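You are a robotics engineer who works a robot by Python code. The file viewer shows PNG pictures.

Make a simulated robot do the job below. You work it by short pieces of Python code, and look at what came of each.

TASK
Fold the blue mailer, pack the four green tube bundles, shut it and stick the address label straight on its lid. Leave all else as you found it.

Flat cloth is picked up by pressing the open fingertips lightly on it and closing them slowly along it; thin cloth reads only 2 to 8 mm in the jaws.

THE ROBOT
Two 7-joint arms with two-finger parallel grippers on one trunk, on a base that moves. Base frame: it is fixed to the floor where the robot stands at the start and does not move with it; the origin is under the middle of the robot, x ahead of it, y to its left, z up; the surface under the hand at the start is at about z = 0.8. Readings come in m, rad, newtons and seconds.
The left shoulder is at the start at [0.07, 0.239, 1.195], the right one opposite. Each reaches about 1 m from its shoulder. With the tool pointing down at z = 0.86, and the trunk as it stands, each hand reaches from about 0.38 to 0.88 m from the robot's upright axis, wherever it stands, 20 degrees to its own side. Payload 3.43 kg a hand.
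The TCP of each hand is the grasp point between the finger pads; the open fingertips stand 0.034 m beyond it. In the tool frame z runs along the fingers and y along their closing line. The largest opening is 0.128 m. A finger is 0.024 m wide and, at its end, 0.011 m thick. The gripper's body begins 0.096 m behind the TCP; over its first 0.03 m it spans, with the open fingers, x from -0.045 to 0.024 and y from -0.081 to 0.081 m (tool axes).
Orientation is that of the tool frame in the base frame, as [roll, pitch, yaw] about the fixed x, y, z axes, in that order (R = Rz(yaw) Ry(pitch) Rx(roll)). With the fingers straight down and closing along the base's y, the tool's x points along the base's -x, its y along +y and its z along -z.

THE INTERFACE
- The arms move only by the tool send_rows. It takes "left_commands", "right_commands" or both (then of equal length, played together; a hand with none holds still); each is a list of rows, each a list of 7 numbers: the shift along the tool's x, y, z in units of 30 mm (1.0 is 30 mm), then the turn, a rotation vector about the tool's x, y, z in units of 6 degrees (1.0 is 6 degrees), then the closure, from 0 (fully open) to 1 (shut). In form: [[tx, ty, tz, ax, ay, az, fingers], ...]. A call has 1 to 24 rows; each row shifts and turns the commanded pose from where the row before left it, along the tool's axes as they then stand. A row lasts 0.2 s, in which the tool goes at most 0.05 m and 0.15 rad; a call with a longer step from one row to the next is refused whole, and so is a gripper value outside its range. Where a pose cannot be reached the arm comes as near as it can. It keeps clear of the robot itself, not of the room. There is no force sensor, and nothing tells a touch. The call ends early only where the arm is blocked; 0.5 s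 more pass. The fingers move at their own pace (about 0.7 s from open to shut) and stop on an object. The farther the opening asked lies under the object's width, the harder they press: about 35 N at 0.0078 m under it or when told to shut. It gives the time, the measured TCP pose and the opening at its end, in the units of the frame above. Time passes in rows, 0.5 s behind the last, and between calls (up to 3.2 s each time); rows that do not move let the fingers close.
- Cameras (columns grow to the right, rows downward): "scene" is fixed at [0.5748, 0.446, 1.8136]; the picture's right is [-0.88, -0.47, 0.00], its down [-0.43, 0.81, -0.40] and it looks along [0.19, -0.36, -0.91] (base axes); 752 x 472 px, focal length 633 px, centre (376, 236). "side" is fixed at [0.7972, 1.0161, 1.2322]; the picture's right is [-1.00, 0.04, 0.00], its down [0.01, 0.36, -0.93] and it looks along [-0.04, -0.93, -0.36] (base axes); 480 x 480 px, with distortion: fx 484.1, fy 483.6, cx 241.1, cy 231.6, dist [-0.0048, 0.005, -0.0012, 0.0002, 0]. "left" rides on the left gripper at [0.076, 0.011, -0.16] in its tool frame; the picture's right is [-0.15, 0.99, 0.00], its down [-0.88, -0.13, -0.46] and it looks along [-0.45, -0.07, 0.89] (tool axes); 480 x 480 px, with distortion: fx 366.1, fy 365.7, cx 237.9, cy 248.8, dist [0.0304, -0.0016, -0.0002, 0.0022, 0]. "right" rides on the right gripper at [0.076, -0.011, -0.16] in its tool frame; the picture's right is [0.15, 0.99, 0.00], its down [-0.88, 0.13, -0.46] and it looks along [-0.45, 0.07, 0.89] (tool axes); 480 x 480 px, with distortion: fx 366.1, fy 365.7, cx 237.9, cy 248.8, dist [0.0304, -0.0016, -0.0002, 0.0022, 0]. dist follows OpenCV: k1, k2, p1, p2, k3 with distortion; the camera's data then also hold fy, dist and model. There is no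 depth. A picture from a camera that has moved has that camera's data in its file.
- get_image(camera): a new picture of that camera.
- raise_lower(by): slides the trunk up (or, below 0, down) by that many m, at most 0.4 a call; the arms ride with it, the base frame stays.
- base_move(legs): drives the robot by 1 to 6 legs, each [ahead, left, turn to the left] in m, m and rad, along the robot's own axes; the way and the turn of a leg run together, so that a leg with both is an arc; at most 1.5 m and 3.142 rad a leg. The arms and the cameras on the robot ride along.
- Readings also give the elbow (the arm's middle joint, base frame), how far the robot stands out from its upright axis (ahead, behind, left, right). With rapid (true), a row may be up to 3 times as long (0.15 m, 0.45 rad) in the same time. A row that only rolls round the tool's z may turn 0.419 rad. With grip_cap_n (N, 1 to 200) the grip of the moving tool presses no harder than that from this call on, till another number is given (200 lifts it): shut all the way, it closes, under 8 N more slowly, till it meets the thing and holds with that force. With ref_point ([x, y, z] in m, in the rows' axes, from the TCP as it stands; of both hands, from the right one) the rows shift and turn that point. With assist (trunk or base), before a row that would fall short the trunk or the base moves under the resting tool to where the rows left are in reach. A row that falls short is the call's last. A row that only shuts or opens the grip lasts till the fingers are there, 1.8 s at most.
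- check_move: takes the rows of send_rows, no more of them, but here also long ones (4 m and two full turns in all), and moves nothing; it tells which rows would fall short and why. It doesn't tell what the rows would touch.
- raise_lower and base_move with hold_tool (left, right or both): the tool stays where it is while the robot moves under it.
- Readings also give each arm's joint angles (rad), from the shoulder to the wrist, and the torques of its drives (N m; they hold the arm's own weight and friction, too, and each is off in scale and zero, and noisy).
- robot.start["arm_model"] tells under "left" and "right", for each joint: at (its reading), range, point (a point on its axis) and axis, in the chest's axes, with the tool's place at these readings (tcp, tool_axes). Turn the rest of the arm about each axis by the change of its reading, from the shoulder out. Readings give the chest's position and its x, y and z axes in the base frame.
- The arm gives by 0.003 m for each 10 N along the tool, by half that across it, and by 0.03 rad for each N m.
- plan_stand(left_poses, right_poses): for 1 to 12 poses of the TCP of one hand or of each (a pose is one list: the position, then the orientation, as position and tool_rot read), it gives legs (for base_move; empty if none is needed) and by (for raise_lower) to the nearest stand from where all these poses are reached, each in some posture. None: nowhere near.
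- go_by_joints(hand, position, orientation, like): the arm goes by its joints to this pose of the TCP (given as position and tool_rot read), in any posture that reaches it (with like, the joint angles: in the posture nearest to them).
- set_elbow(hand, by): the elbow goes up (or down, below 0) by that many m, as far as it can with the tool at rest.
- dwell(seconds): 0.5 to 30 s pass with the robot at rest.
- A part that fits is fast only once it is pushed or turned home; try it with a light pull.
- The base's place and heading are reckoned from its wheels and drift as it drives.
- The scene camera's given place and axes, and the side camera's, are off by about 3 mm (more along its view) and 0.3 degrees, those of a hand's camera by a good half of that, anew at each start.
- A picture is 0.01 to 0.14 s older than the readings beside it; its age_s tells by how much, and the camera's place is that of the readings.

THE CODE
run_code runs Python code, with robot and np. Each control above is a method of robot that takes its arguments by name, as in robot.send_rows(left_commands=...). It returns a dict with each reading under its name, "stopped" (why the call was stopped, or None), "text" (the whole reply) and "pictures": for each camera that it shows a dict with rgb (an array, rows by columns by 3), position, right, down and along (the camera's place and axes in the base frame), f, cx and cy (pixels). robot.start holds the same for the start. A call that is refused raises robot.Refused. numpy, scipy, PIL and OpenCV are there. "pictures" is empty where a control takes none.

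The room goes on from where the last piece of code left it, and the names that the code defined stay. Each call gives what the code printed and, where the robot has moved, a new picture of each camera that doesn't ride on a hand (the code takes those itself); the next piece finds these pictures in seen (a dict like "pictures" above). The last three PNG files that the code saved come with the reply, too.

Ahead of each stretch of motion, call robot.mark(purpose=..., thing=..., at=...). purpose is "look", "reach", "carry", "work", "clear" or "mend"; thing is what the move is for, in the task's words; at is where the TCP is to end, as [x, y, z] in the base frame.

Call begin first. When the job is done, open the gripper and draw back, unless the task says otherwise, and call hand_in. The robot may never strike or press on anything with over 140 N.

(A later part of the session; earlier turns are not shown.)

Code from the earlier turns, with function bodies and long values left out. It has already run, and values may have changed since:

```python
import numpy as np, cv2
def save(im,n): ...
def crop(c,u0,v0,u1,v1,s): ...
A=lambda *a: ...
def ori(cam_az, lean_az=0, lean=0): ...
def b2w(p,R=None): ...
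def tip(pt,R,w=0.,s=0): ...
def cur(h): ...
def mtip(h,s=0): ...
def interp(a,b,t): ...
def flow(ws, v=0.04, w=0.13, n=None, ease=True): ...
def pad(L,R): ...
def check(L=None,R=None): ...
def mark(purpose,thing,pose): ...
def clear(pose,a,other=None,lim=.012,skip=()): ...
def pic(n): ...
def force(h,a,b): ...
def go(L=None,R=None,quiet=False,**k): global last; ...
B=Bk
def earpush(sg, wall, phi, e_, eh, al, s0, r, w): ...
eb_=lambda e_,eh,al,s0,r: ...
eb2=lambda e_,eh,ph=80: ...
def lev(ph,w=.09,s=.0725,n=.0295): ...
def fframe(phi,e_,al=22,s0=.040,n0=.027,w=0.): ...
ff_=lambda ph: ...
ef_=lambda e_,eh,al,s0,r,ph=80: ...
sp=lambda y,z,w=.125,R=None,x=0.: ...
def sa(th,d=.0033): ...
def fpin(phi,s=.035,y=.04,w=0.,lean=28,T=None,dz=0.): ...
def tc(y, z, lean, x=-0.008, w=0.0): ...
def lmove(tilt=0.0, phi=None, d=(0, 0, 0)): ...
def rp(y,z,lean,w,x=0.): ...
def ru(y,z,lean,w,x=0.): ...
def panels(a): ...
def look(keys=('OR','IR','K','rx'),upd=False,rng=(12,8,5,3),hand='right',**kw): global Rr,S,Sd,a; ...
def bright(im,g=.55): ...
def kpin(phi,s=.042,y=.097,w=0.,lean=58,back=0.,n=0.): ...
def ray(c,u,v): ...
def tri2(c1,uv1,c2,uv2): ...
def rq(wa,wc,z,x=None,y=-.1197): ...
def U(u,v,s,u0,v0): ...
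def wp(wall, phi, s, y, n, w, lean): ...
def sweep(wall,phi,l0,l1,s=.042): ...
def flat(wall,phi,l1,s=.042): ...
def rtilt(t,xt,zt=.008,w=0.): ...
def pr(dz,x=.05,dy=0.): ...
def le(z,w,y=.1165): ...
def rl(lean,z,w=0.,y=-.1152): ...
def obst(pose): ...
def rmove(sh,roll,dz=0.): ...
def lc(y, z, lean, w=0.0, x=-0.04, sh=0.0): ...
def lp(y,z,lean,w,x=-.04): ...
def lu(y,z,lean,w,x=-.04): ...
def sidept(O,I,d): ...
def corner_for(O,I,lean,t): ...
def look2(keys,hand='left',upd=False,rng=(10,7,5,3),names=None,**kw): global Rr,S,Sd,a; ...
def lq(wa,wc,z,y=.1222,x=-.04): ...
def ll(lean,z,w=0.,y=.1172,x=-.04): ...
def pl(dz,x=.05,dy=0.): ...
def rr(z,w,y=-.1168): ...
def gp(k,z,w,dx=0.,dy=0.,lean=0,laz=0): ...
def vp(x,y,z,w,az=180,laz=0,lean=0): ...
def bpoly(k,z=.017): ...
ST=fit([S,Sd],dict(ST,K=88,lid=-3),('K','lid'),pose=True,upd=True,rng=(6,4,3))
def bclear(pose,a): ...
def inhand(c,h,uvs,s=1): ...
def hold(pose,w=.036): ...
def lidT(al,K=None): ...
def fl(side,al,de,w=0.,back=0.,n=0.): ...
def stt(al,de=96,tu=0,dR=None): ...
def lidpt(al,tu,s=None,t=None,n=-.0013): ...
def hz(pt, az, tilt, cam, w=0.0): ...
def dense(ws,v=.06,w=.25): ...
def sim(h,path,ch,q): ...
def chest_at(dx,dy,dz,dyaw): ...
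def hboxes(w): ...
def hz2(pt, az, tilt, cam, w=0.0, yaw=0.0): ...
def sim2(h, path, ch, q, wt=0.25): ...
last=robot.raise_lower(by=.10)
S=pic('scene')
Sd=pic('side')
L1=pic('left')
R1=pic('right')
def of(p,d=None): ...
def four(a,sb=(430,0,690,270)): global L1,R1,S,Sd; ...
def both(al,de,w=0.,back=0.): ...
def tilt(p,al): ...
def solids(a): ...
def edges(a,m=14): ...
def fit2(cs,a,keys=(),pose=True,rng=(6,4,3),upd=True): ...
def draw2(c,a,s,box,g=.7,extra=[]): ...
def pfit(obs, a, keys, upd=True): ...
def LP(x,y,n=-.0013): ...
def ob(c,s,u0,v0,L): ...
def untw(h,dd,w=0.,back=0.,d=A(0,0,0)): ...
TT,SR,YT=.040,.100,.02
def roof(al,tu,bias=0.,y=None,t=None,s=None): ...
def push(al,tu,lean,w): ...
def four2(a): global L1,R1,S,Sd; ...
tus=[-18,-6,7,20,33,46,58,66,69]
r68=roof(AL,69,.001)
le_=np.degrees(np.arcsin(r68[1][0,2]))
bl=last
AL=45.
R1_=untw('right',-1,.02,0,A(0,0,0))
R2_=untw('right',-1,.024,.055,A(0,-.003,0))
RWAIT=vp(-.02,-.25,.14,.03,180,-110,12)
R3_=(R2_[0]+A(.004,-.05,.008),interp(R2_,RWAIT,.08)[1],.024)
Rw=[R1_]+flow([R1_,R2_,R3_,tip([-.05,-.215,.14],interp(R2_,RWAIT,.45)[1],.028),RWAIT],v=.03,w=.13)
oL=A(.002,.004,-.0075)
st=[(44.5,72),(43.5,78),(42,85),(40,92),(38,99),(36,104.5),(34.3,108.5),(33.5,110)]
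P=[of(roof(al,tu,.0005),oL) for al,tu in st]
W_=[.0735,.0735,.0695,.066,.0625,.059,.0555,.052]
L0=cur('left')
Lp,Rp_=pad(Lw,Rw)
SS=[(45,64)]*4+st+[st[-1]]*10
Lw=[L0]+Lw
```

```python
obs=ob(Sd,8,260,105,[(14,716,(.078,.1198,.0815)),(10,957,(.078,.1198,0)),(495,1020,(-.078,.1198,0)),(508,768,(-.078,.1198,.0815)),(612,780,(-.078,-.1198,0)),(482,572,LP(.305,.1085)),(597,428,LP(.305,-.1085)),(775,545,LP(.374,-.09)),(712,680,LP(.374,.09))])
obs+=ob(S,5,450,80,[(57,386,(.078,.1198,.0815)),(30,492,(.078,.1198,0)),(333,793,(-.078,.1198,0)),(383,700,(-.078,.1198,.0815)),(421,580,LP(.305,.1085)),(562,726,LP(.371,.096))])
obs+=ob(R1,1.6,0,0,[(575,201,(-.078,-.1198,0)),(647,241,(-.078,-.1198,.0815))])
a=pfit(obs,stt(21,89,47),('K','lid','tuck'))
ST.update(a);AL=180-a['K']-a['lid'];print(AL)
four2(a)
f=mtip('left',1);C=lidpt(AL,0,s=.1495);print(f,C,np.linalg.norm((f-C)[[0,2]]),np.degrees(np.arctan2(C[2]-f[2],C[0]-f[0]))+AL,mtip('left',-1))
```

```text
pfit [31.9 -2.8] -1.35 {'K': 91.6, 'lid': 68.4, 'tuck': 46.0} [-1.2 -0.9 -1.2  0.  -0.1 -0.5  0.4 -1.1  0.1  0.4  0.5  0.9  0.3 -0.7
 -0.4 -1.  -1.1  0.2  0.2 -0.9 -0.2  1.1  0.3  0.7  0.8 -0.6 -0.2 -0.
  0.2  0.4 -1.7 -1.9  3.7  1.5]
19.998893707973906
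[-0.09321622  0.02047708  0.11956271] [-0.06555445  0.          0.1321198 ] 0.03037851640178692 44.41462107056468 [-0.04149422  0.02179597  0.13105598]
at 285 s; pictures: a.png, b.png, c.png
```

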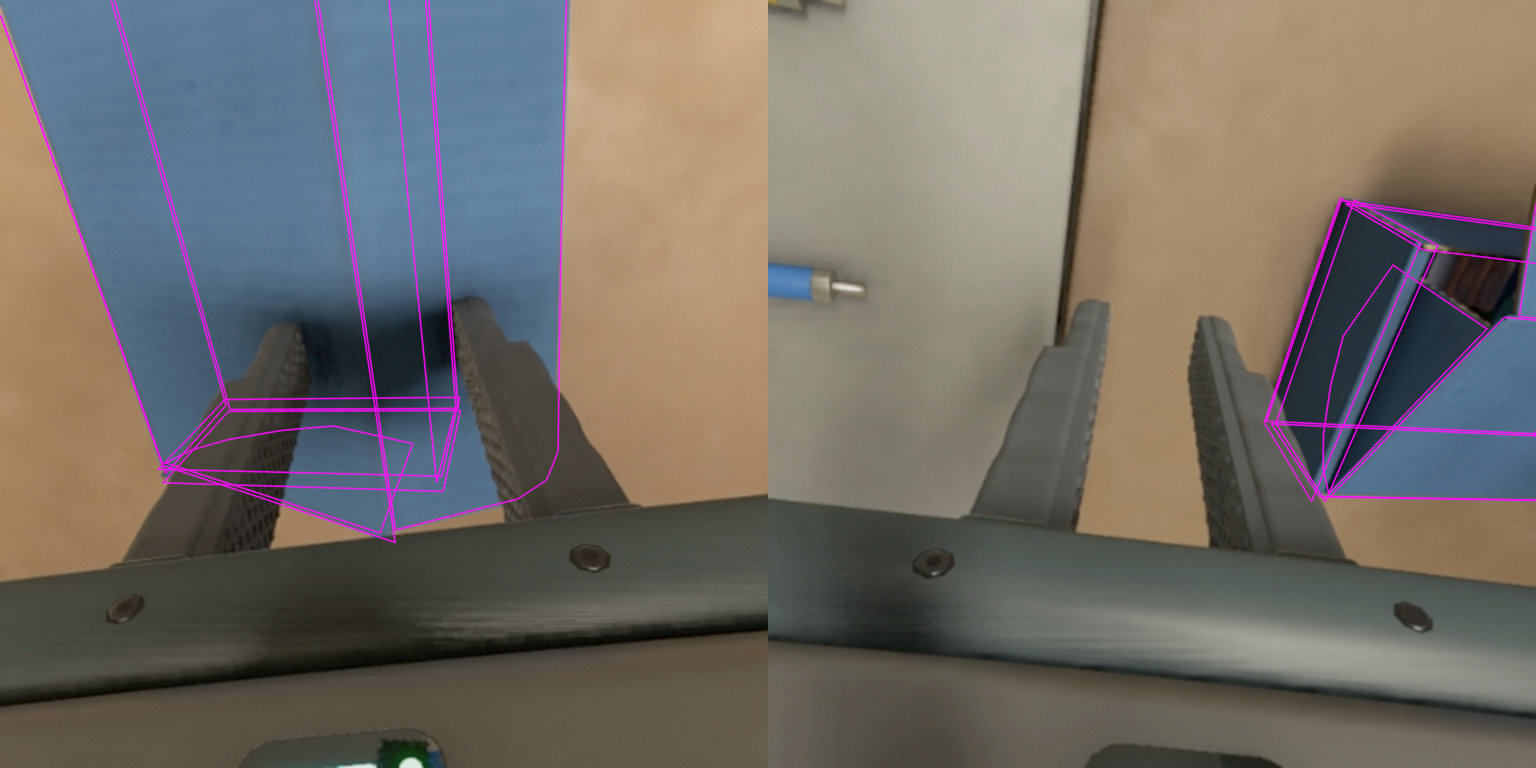

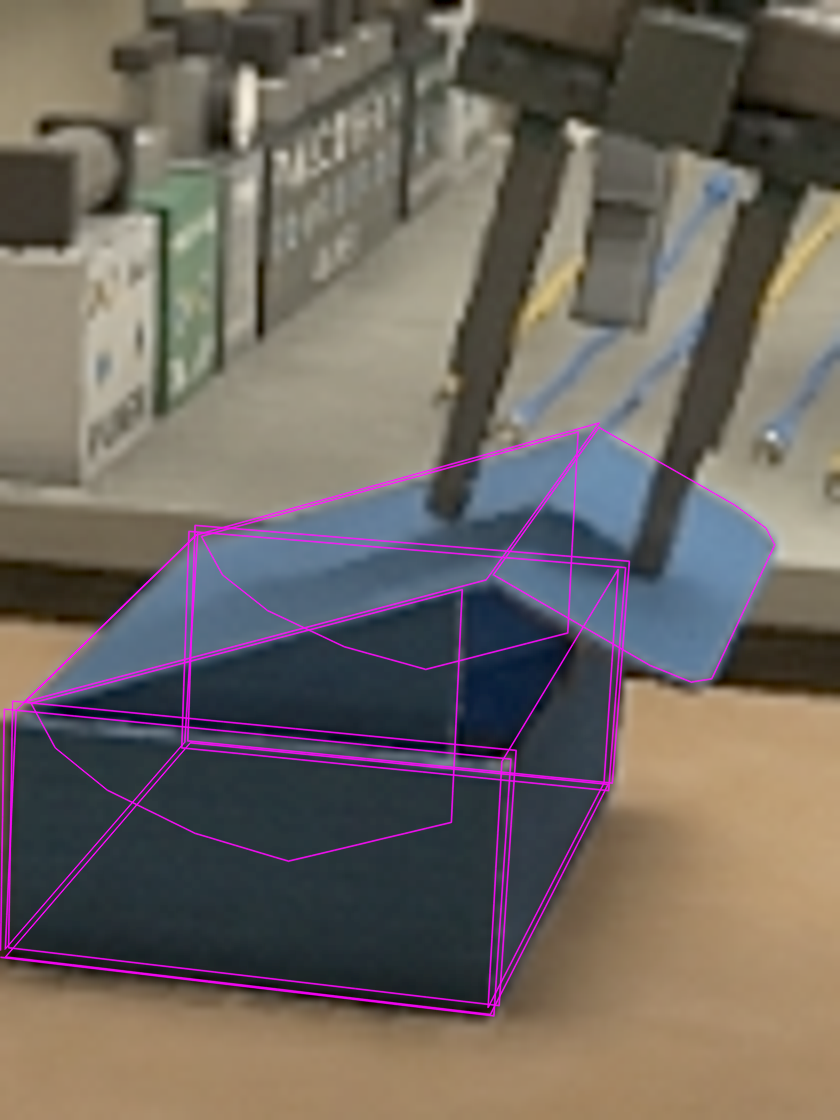

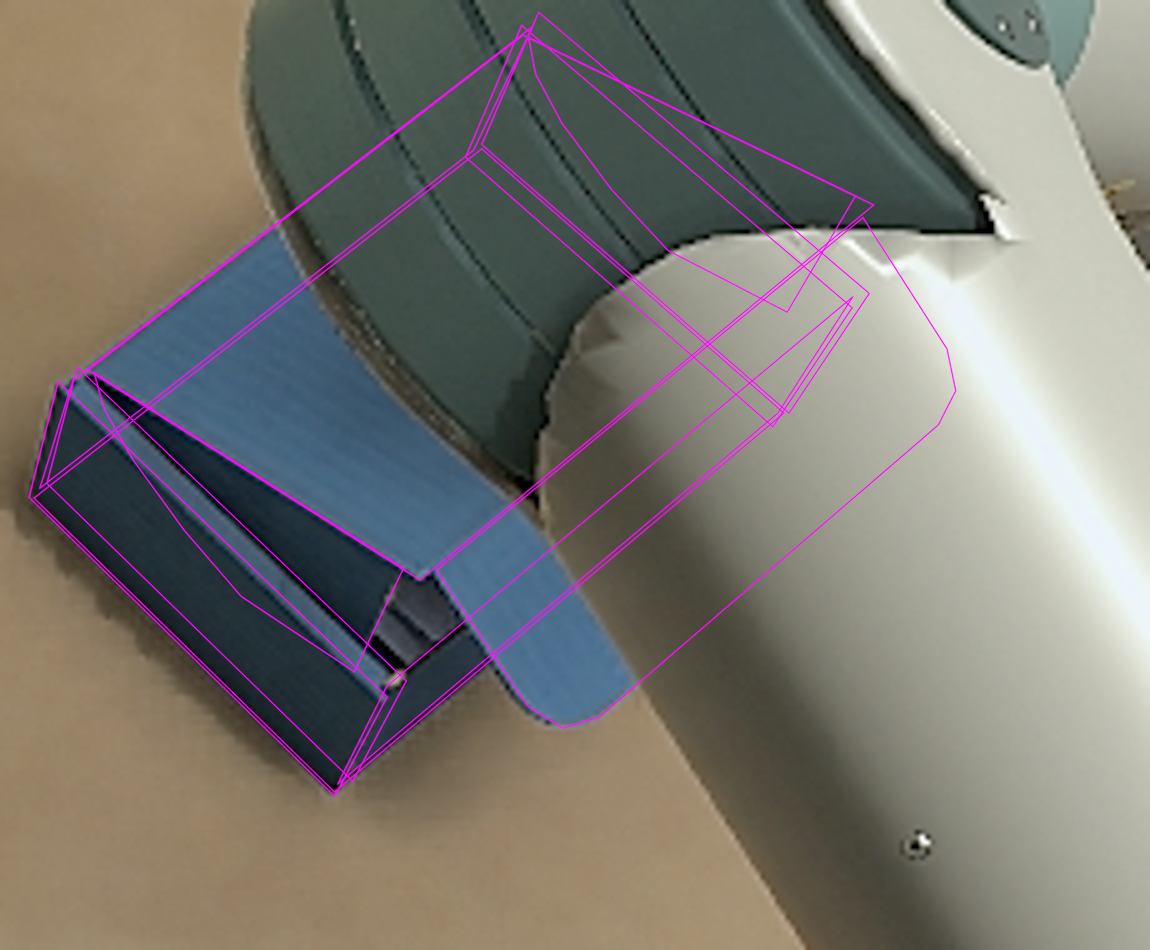

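```python
R0=cur('right');L0=cur('left')
BS=vp(.0885,.033,.061,0.,180,-90,35)
Rw=flow([R0,vp(.06,-.19,.135,.015,180,-95,22),vp(.112,-.08,.105,0,180,-90,31),vp(.112,.015,.072,0,180,-90,35),(BS[0]+A(.008,0,0),BS[1],0.)],v=.035)+[BS]
TT=.031
def push(al,tu,lean,w): return tip(lidpt(al,tu,t=TT)+A(0,YT,0),ori(270,180,lean),w,1)
plan=[(20,52,13,.06),(20,62,12,.066),(20,72,11,.072),(20,82,10,.078),(20.5,92,9,.084),(24,95,9,.084),(28,97,9,.084),(32,102,9,.084),(33,110,9,.084),(27,110,12,.084),(20,107,16,.084),(15,104,20,.084)]
for p in Rw: print((p[0]*1000).round(),clear(p,a,L0,lim=.02))
for al,tu,le_,w in plan:
    p=push(al,tu,le_,w);print(al,tu,(lidpt(al,tu,t=.071)*1000).round(),(p[0]*1000).round(),clear(p,stt(al,89,tu),BS,lim=.02))
t=check([L0]*len(Rw)+[push(*x) for x in plan][::2],Rw)
```

```text
[ -26. -250.  173.] {'hand': ('body', 128), 'zmin': np.float64(133.6)}
[   7. -237.  172.] {'hand': ('body', 129), 'zmin': np.float64(132.1)}
[  36. -221.  169.] {'hand': ('body', 134), 'zmin': np.float64(130.1)}
[  59. -203.  167.] {'hand': ('body', 140), 'zmin': np.float64(127.7)}
[  79. -179.  161.] {'hand': ('cam', 128), 'zmin': np.float64(123.0)}
[  97. -150.  152.] {'hand': ('cam', 114), 'zmin': np.float64(114.9)}
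[ 109. -118.  141.] {'hand': ('cam', 103), 'zmin': np.float64(105.5)}
[112. -88. 131.] {'hand': ('cam', 92), 'zmin': np.float64(96.1)}
[112. -55. 120.] {'hand': ('cam', 82), 'zmin': np.float64(85.5)}
[112. -23. 108.] {'hand': ('cam', 75), 'zmin': np.float64(73.8)}
[108.   4.  95.] {'K': ('fin-', np.float64(19.4)), 'lid': ('fin-', np.float64(19.3)), 'hand': ('cam', 67), 'zmin': np.float64(61.1)}
[96. 13. 89.] {'K': ('fin-', np.float64(7.3)), 'lid': ('fin-', np.float64(7.3)), 'hand': ('cam', 58), 'zmin': np.float64(54.7)}
[88. 13. 89.] {'K': ('tip-', np.float64(1.3)), 'lid': ('fin-', np.float64(2.0)), 'hand': ('cam', 56), 'zmin': np.float64(54.7)}
20 52 [-127.    0.   94.] [-71.  20. 155.] {'lid': ('tip-', np.float64(9.2)), 'tuck': ('tip+', np.float64(1.8)), 'hand': ('fin-', 51), 'zmin': np.float64(113.1)}
20 62 [-120.    0.   84.] [-65.  20. 151.] {'lid': ('tip-', np.float64(8.2)), 'tuck': ('tip+', np.float64(2.1)), 'hand': ('body', 48), 'zmin': np.float64(108.8)}
20 72 [-111.    0.   76.] [-57.  20. 148.] {'lid': ('tip-', np.float64(8.0)), 'tuck': ('tip+', np.float64(2.2)), 'hand': ('cam', 40), 'zmin': np.float64(105.2)}
20 82 [-100.    0.   69.] [-49.  20. 144.] {'lid': ('tip-', np.float64(8.5)), 'tuck': ('tip+', np.float64(2.1)), 'hand': ('cam', 30), 'zmin': np.float64(102.2)}
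20.5 92 [-89.   0.  65.] [-40.  20. 143.] {'lid': ('tip-', np.float64(10.3)), 'tuck': ('tip+', np.float64(2.0)), 'hand': ('cam', 23), 'zmin': np.float64(101.4)}
24 95 [-86.   0.  74.] [-37.  20. 152.] {'lid': ('tip-', np.float64(14.8)), 'tuck': ('tip+', np.float64(2.0)), 'hand': ('cam', 31), 'zmin': np.float64(110.0)}
28 97 [-84.   0.  84.] [-34.  20. 162.] {'lid': ('tip+', np.float64(16.6)), 'tuck': ('tip+', np.float64(2.0)), 'hand': ('cam', 40), 'zmin': np.float64(119.8)}
32 102 [-78.   0.  93.] [-28.  20. 170.] {'lid': ('tip+', np.float64(16.2)), 'tuck': ('tip+', np.float64(2.0)), 'hand': ('fin-', 38), 'zmin': np.float64(128.6)}
33 110 [-68.   0.  92.] [-23.  20. 171.] {'lid': ('tip+', np.float64(12.8)), 'tuck': ('tip+', np.float64(1.9)), 'hand': ('fin-', 33), 'zmin': np.float64(129.6)}
27 110 [-69.   0.  77.] [-30.  20. 159.] {'lid': ('tip+', np.float64(11.3)), 'tuck': ('tip+', np.float64(1.8)), 'hand': ('cam', 38), 'zmin': np.float64(114.7)}
20 107 [-71.   0.  60.] [-38.  20. 144.] {'F': ('tip+', np.float64(18.0)), 'lid': ('tip+', np.float64(11.3)), 'tuck': ('tip+', np.float64(1.8)), 'hand': ('cam', 33), 'zmin': np.float64(97.0)}
15 104 [-72.   0.  47.] [-44.  20. 134.] {'F': ('tip+', np.float64(6.2)), 'lid': ('tip+', np.float64(12.3)), 'tuck': ('tip+', np.float64(1.8)), 'hand': ('body', 41), 'zmin': np.float64(83.7)}
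every row is in reach
at 285 s; pictures: scene, side
```

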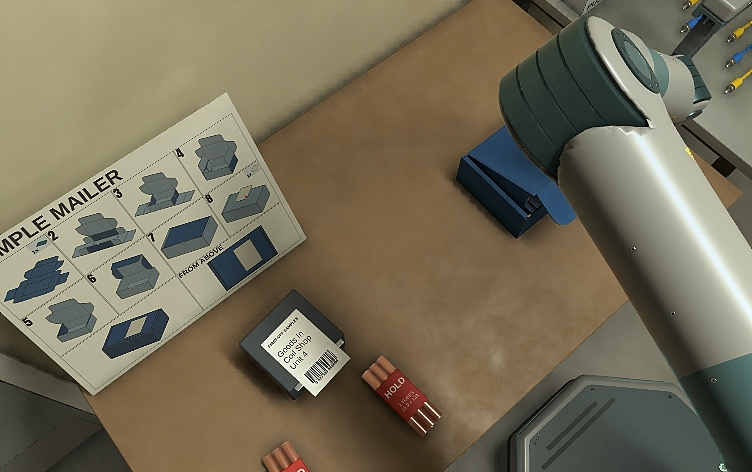

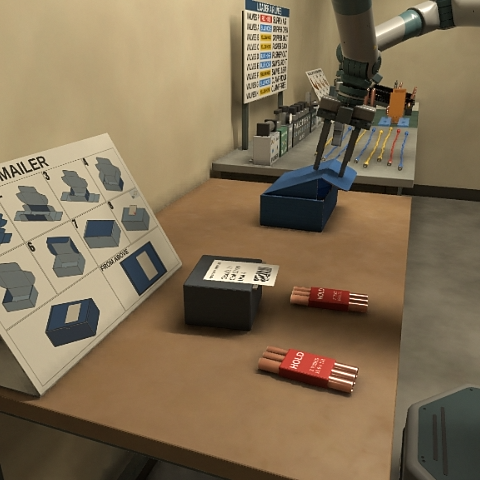

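```python
mark('mend','blue mailer back wall',BS)
go(None,Rw,quiet=True);br=last;print(mtip('right'))
def cp(al,tu,le_,w):
    F=min(tu,110)/110.;d=np.radians(tu-al)
    return of(push(al,tu,le_,w),A(.002,.004,-.001)+A(np.sin(d),0,-np.cos(d))*.005*F)
Lw=[cp(*x) for x in((20,51,13,.057),(20,60,12.3,.063),(20,70,11.3,.069),(20,79,10.3,.075),(20.3,86,9.5,.081),(20.5,89,9,.084))]
Rw=[of(BS,A(-.003*(i+1)/6,0,0)) for i in range(6)]
print(((Lw[0][0]-cur('left')[0])*1000).round(1))
mark('work','blue mailer tuck flap',Lw[-1])
go(Lw,Rw)
def state(al,tu):
    print('F',force('left',bl,last),force('right',br,last));f=mtip('left',1);print('front',f.round(4),'want',lidpt(al,tu,t=TT).round(4),'right',mtip('right').round(4))
    global S,Sd,L1,R1
    a=stt(al,89,tu);S=pic('scene');Sd=pic('side');L1=pic('left');R1=pic('right')
    save(np.hstack([draw2(c,a,1.6,(0,0,480,480)) for c in(L1,R1)]),'a.png');save(np.vstack([draw2(Sd,a,10,(252,148,362,238)),bright(crop(Sd,252,148,362,212,10),.6)]),'b.png');save(draw2(S,a,5,(440,70,670,260)),'c.png')
state(20.5,89)
```

```text
[0.09134253 0.02962451 0.06132416]
[ 2.6 -1.1 -2.7]
left tcp [-40.2  20.3 143.4] err [-4.  -3.7  2. ] rot [-0.2  0.8 -0.2] w 0.0845 q [ 1.81 -0.05 -2.21  1.62 -1.5   0.92  0.06] tq [20.69, 2.53, 8.96, -10.43, -1.85, 0.27, 0.03]
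right tcp [90.7 10.1 89.4] err [ 5.2 -3.4  0.5] rot [ 0.1 -0.8 -0.7] w 0.0 q [ 1.4   0.5  -1.86  1.25  2.14 -0.8   0.42] tq [25.37, -1.18, 5.9, 3.65, 0.83, -2.14, -0.04]
F [-10.7   0.5   6.7] [6.2 0.  0.4]
front [-0.0772  0.0203  0.1037] want [-0.0781  0.      0.1038] right [0.0913 0.0296 0.0616]
at 290 s; pictures: scene, side, a.png, b.png, c.png
```

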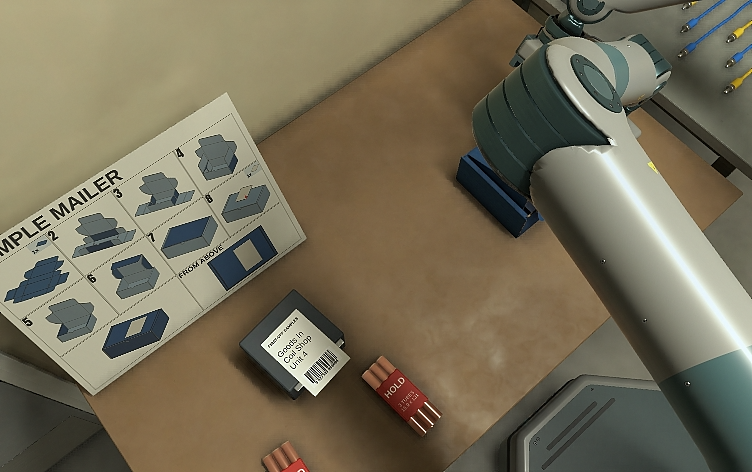

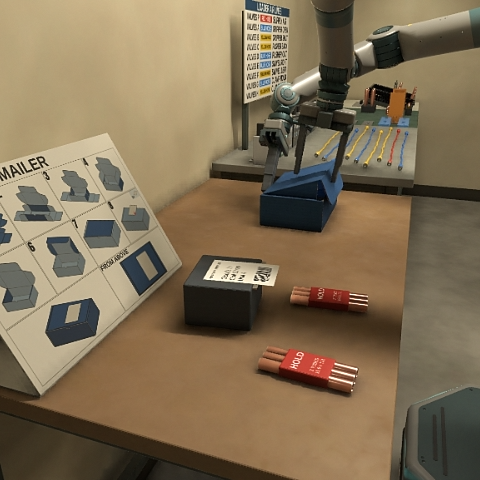

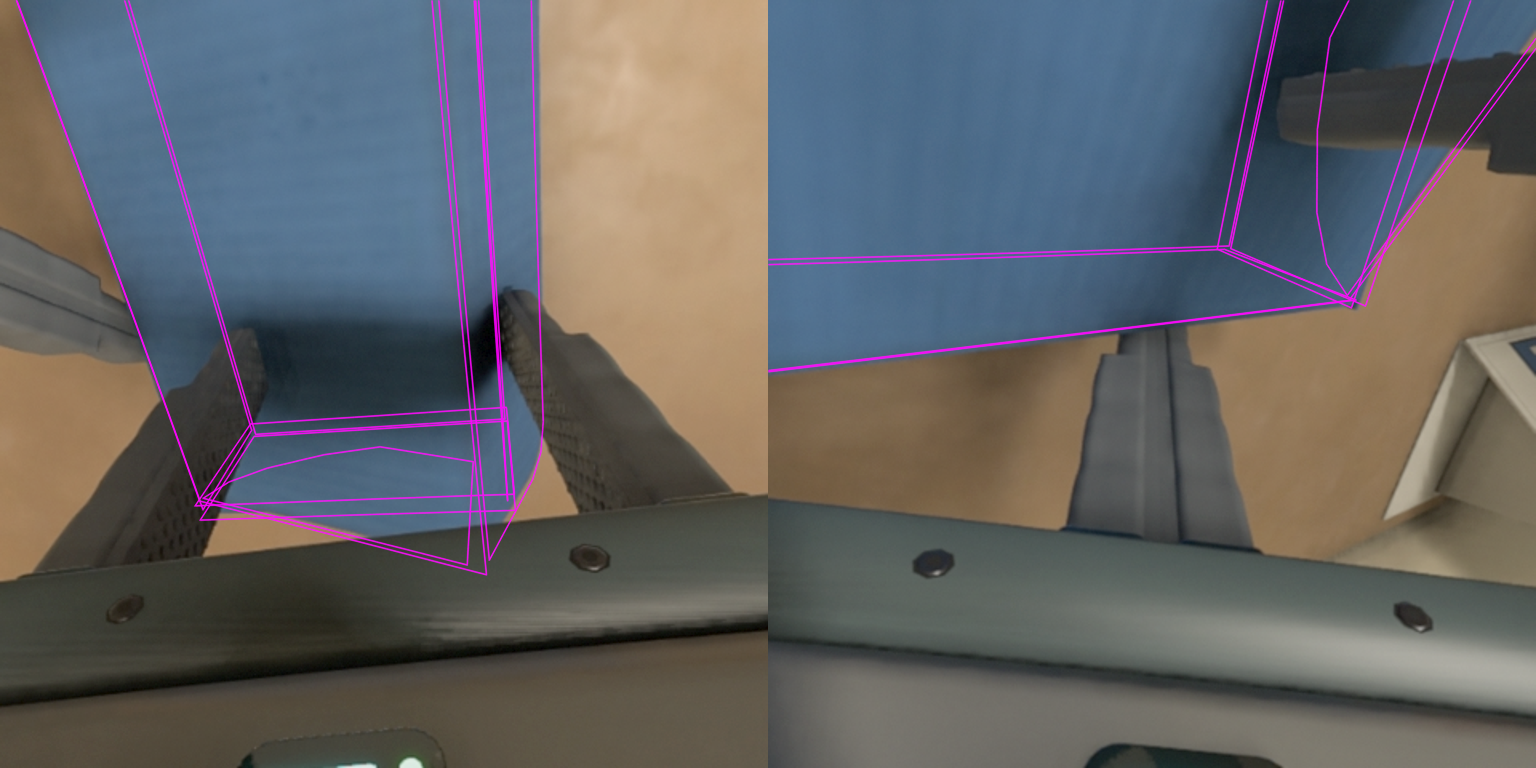

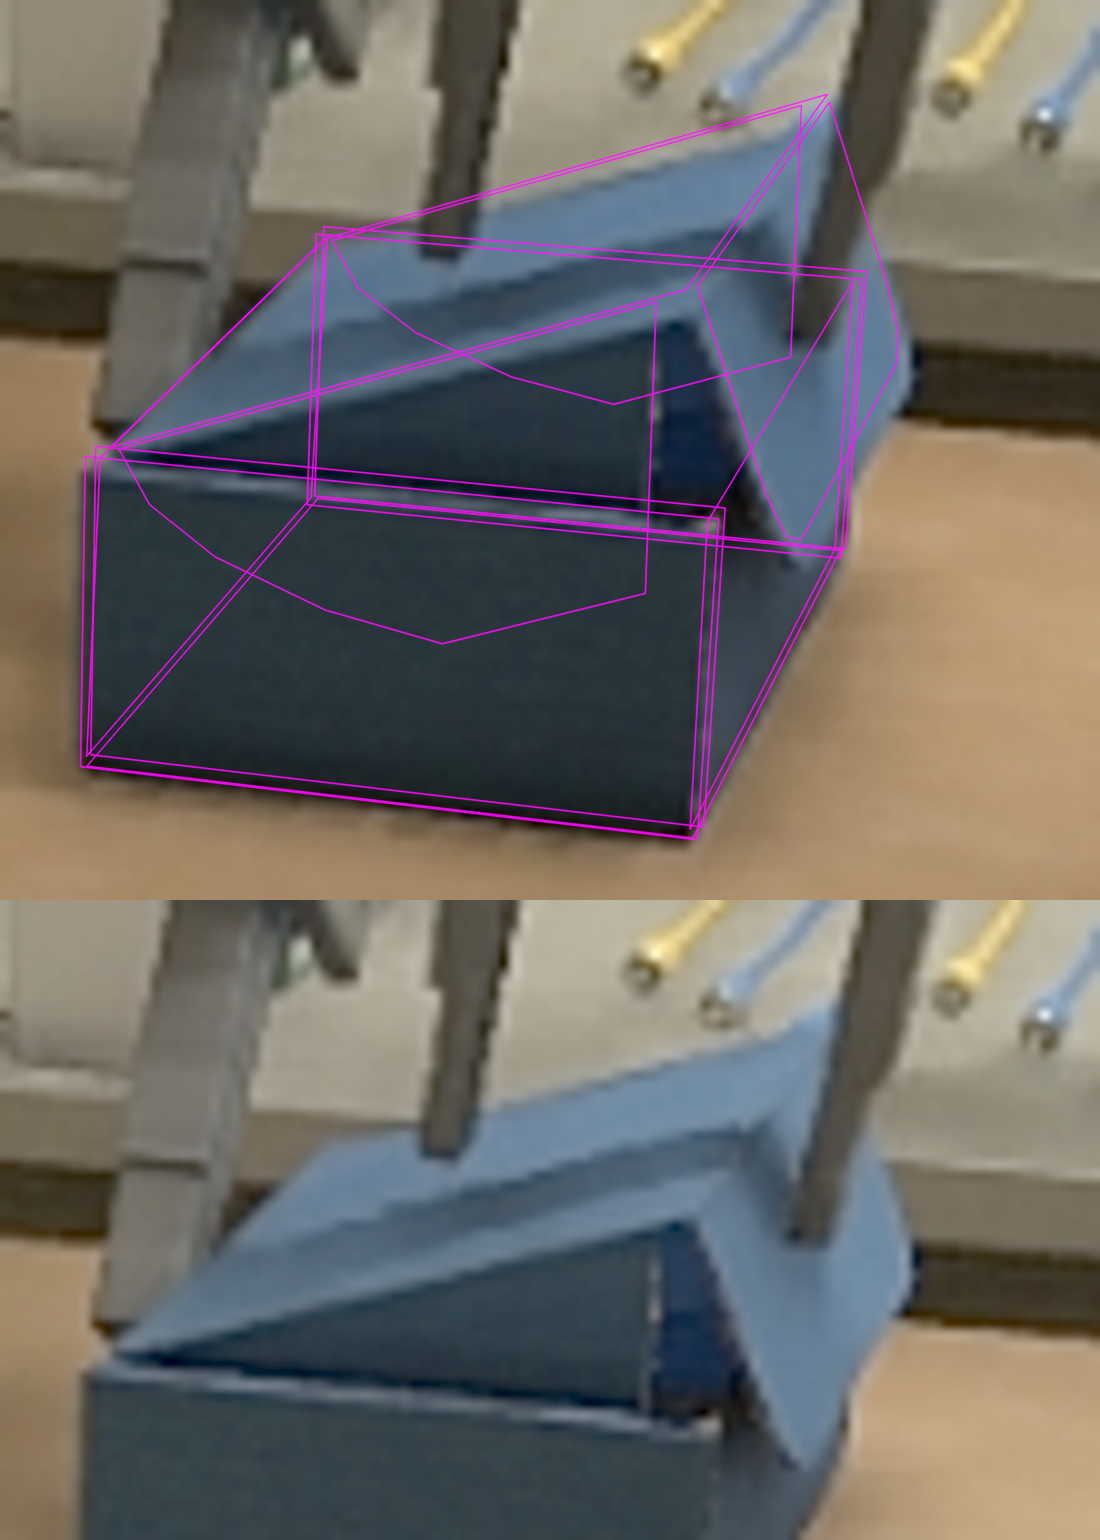

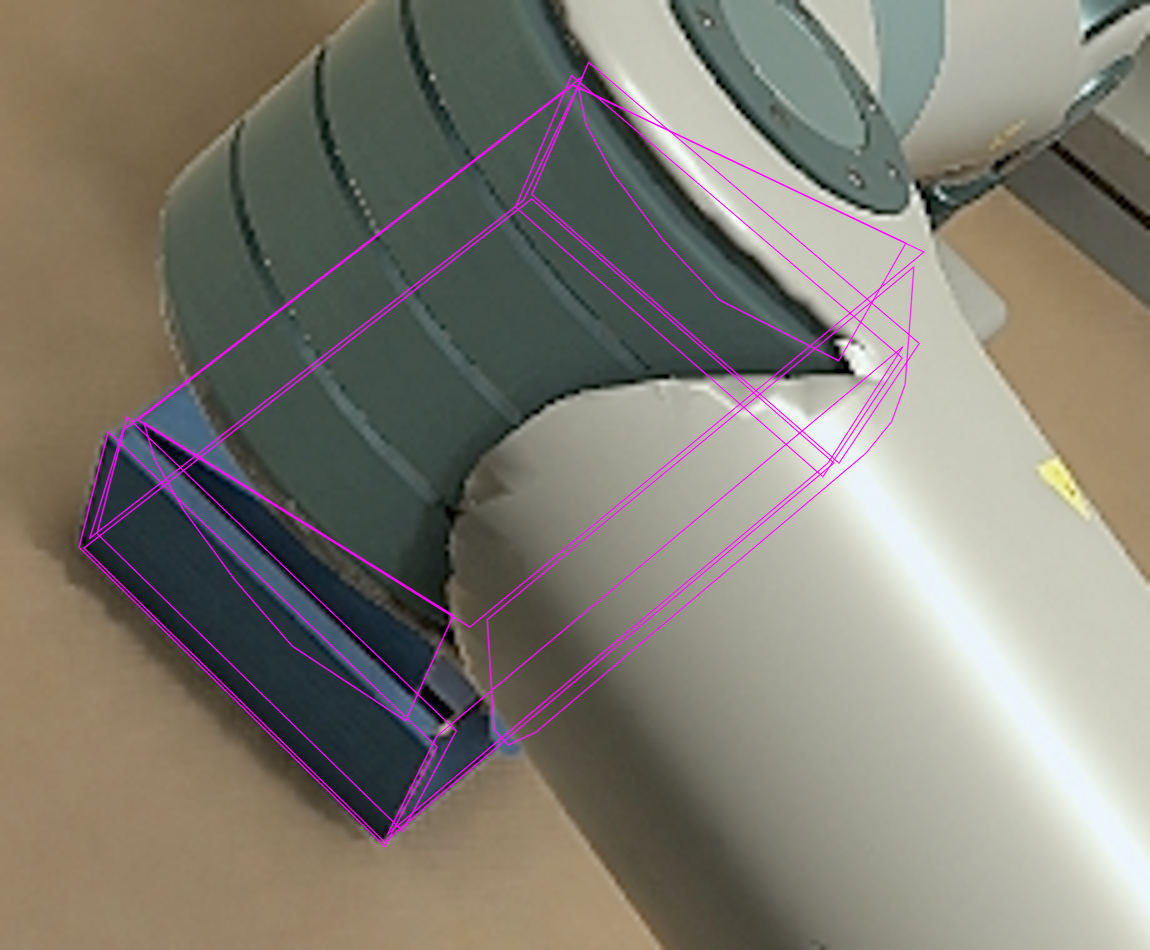

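```python
B['o']=b2w(A(.0015,0,0));TT=.0255;BS=cur('right')
Lw=[cp(*x) for x in((18.2,89,9,.084),(19,93,9,.084),(21.5,95,9,.084),(25,96,9,.084),(28.5,97,9,.084),(31.5,98,9,.084),(33,99,9,.084))]
print(((Lw[0][0]-cur('left')[0])*1000).round(1))
mark('work','blue mailer tuck flap',Lw[-1])
go(Lw,None)
state(33,99)
```

```text
[ 2.5  0.  -0.8]
left tcp [-25.1  20.8 176.6] err [-4.9 -3.2  0.9] rot [-0.3  0.8 -0.1] w 0.0844 q [ 1.84 -0.04 -2.18  1.59 -1.43  0.96 -0.02] tq [20.88, 3.07, 9.37, -10.3, -1.48, 0.4, -0.06]
right tcp [89.2 10.1 89.4] err [ 5.2 -3.4  0.5] rot [ 0.1 -0.8 -0.7] w 0.0 q [ 1.4   0.5  -1.86  1.24  2.14 -0.8   0.42] tq [25.73, 0.48, 6.27, 3.29, 0.65, -2.24, -0.1]
F [-9.1 -0.8  4. ] [ 6.3  1.9 -0.8]
front [-0.062   0.0207  0.1369] want [-0.0625  0.      0.1384] right [0.0898 0.0296 0.0616]
at 292 s; pictures: scene, side, a.png, b.png, c.png
```

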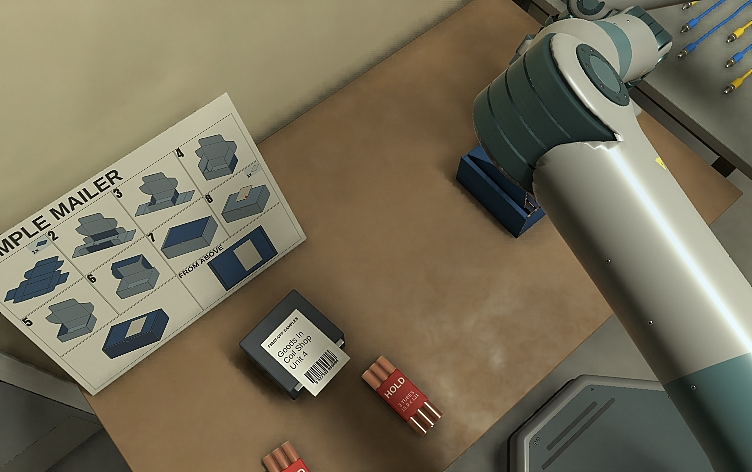

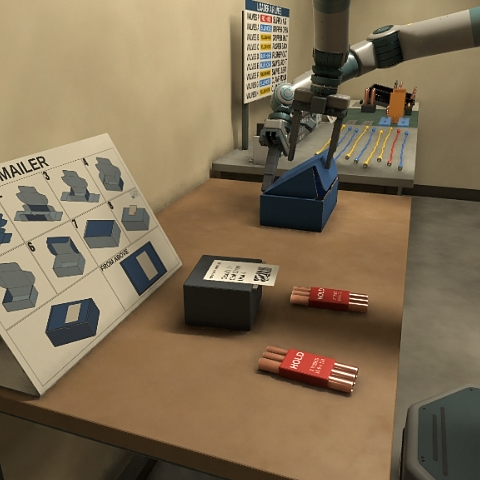

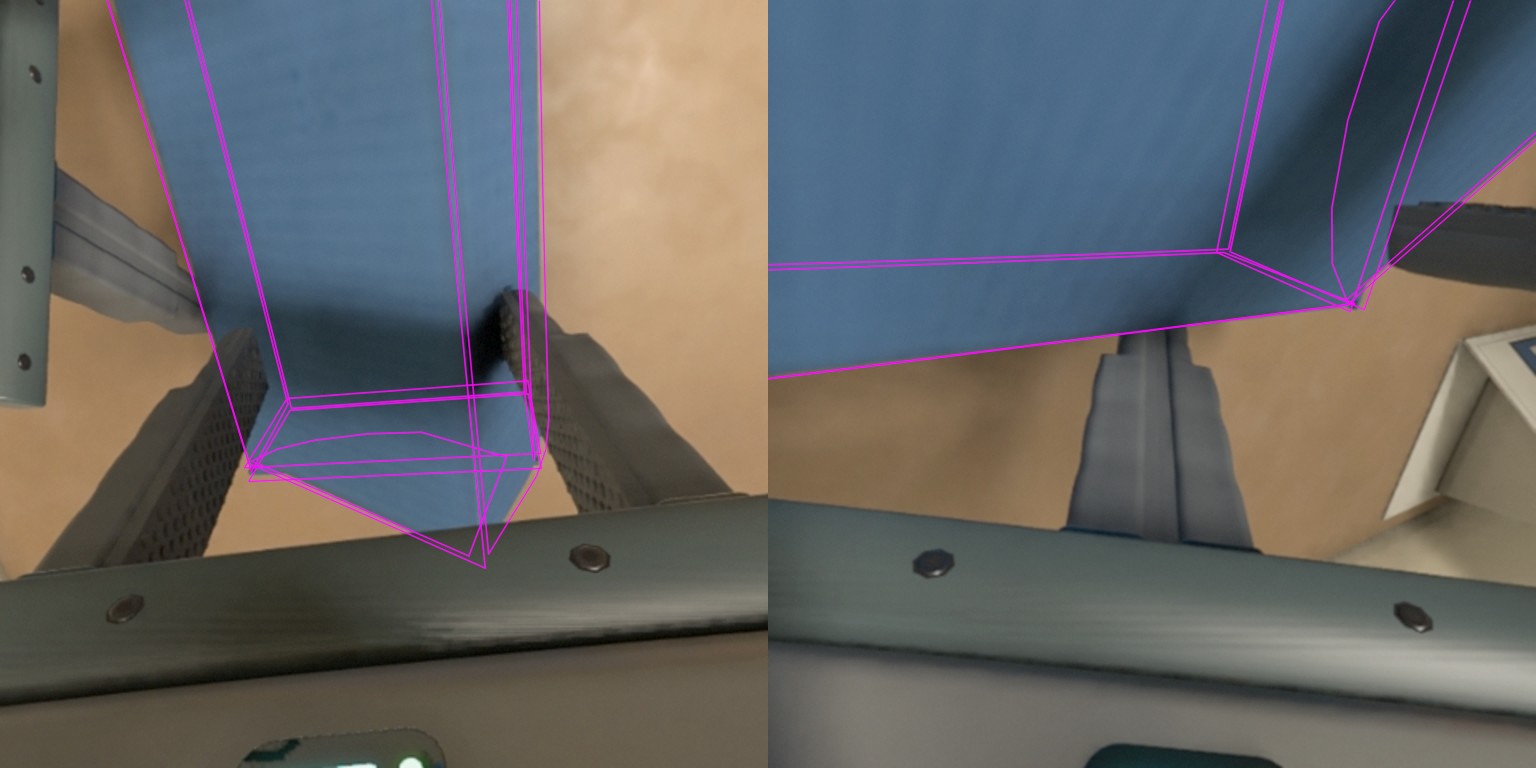

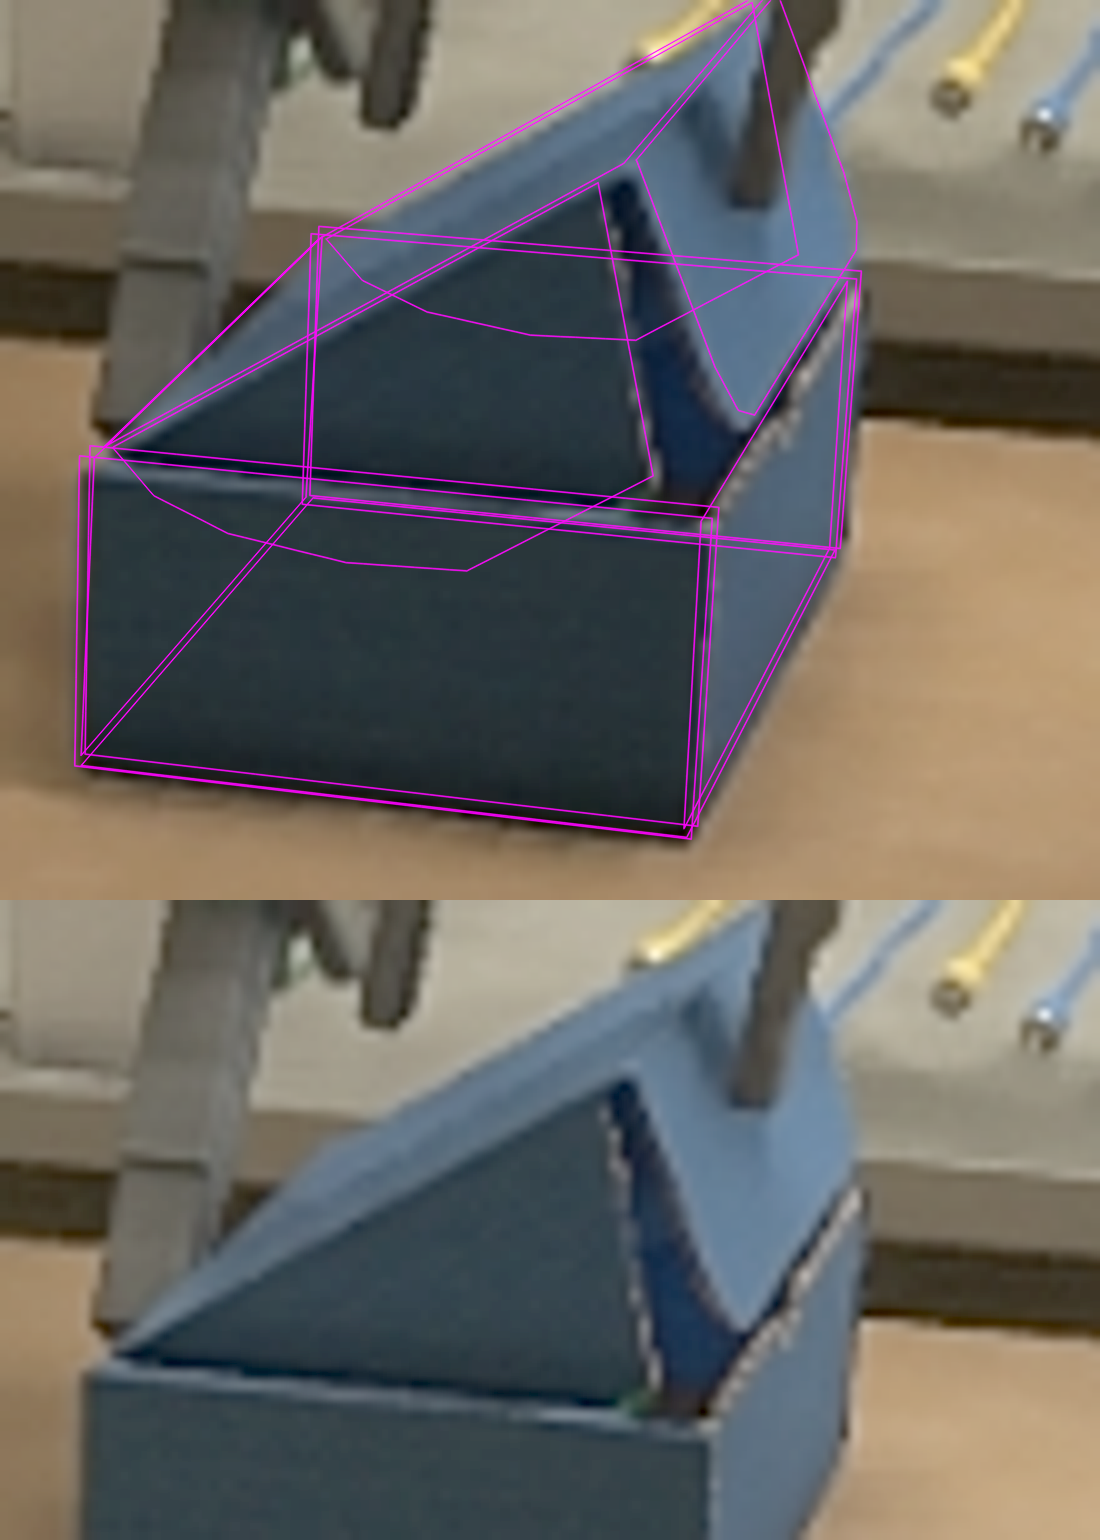

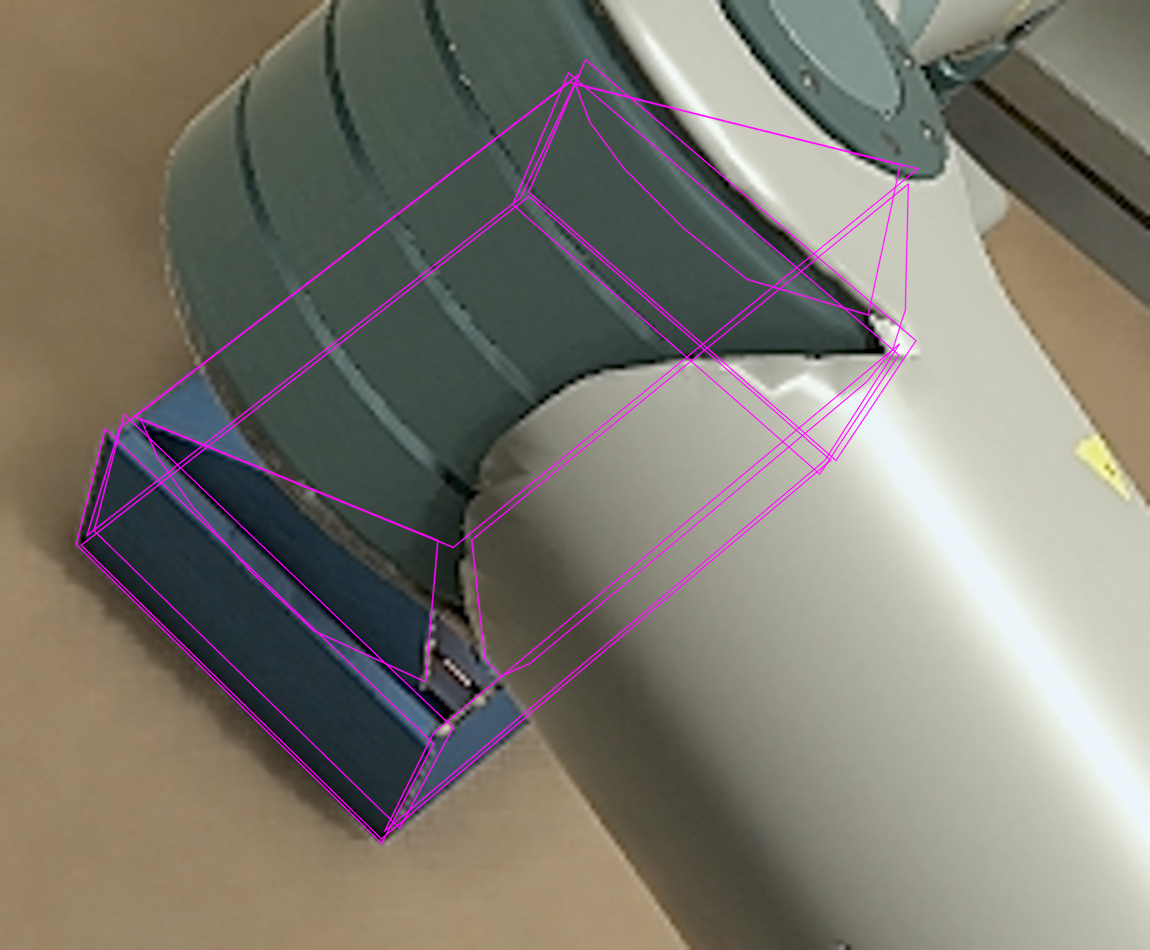

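```python
Lw=[cp(*x) for x in((33.2,104,9,.084),(33,110,9,.084),(31.8,112,9.5,.084),(30.5,112,10,.084))]
go(Lw,None)
state(29.5,111)
```

```text
left tcp [-20.6  21.  173.5] err [-3.6 -3.   3.8] rot [-0.1  0.8 -0.1] w 0.0842 q [ 1.84 -0.04 -2.19  1.59 -1.45  0.95 -0.  ] tq [19.89, 1.88, 8.65, -8.72, -1.36, 0.29, 0.01]
right tcp [89.2 10.1 89.4] err [ 5.2 -3.4  0.5] rot [ 0.1 -0.8 -0.7] w 0.0 q [ 1.4   0.5  -1.86  1.24  2.14 -0.8   0.42] tq [25.63, 0.06, 6.64, 3.49, 0.75, -2.12, -0.12]
F [-8.1 -0.3  6.2] [ 6.1  1.1 -0.7]
front [-0.0567  0.021   0.1332] want [-0.0607  0.      0.1284] right [0.0898 0.0296 0.0616]
at 293 s; pictures: scene, side, a.png, b.png, c.png
```

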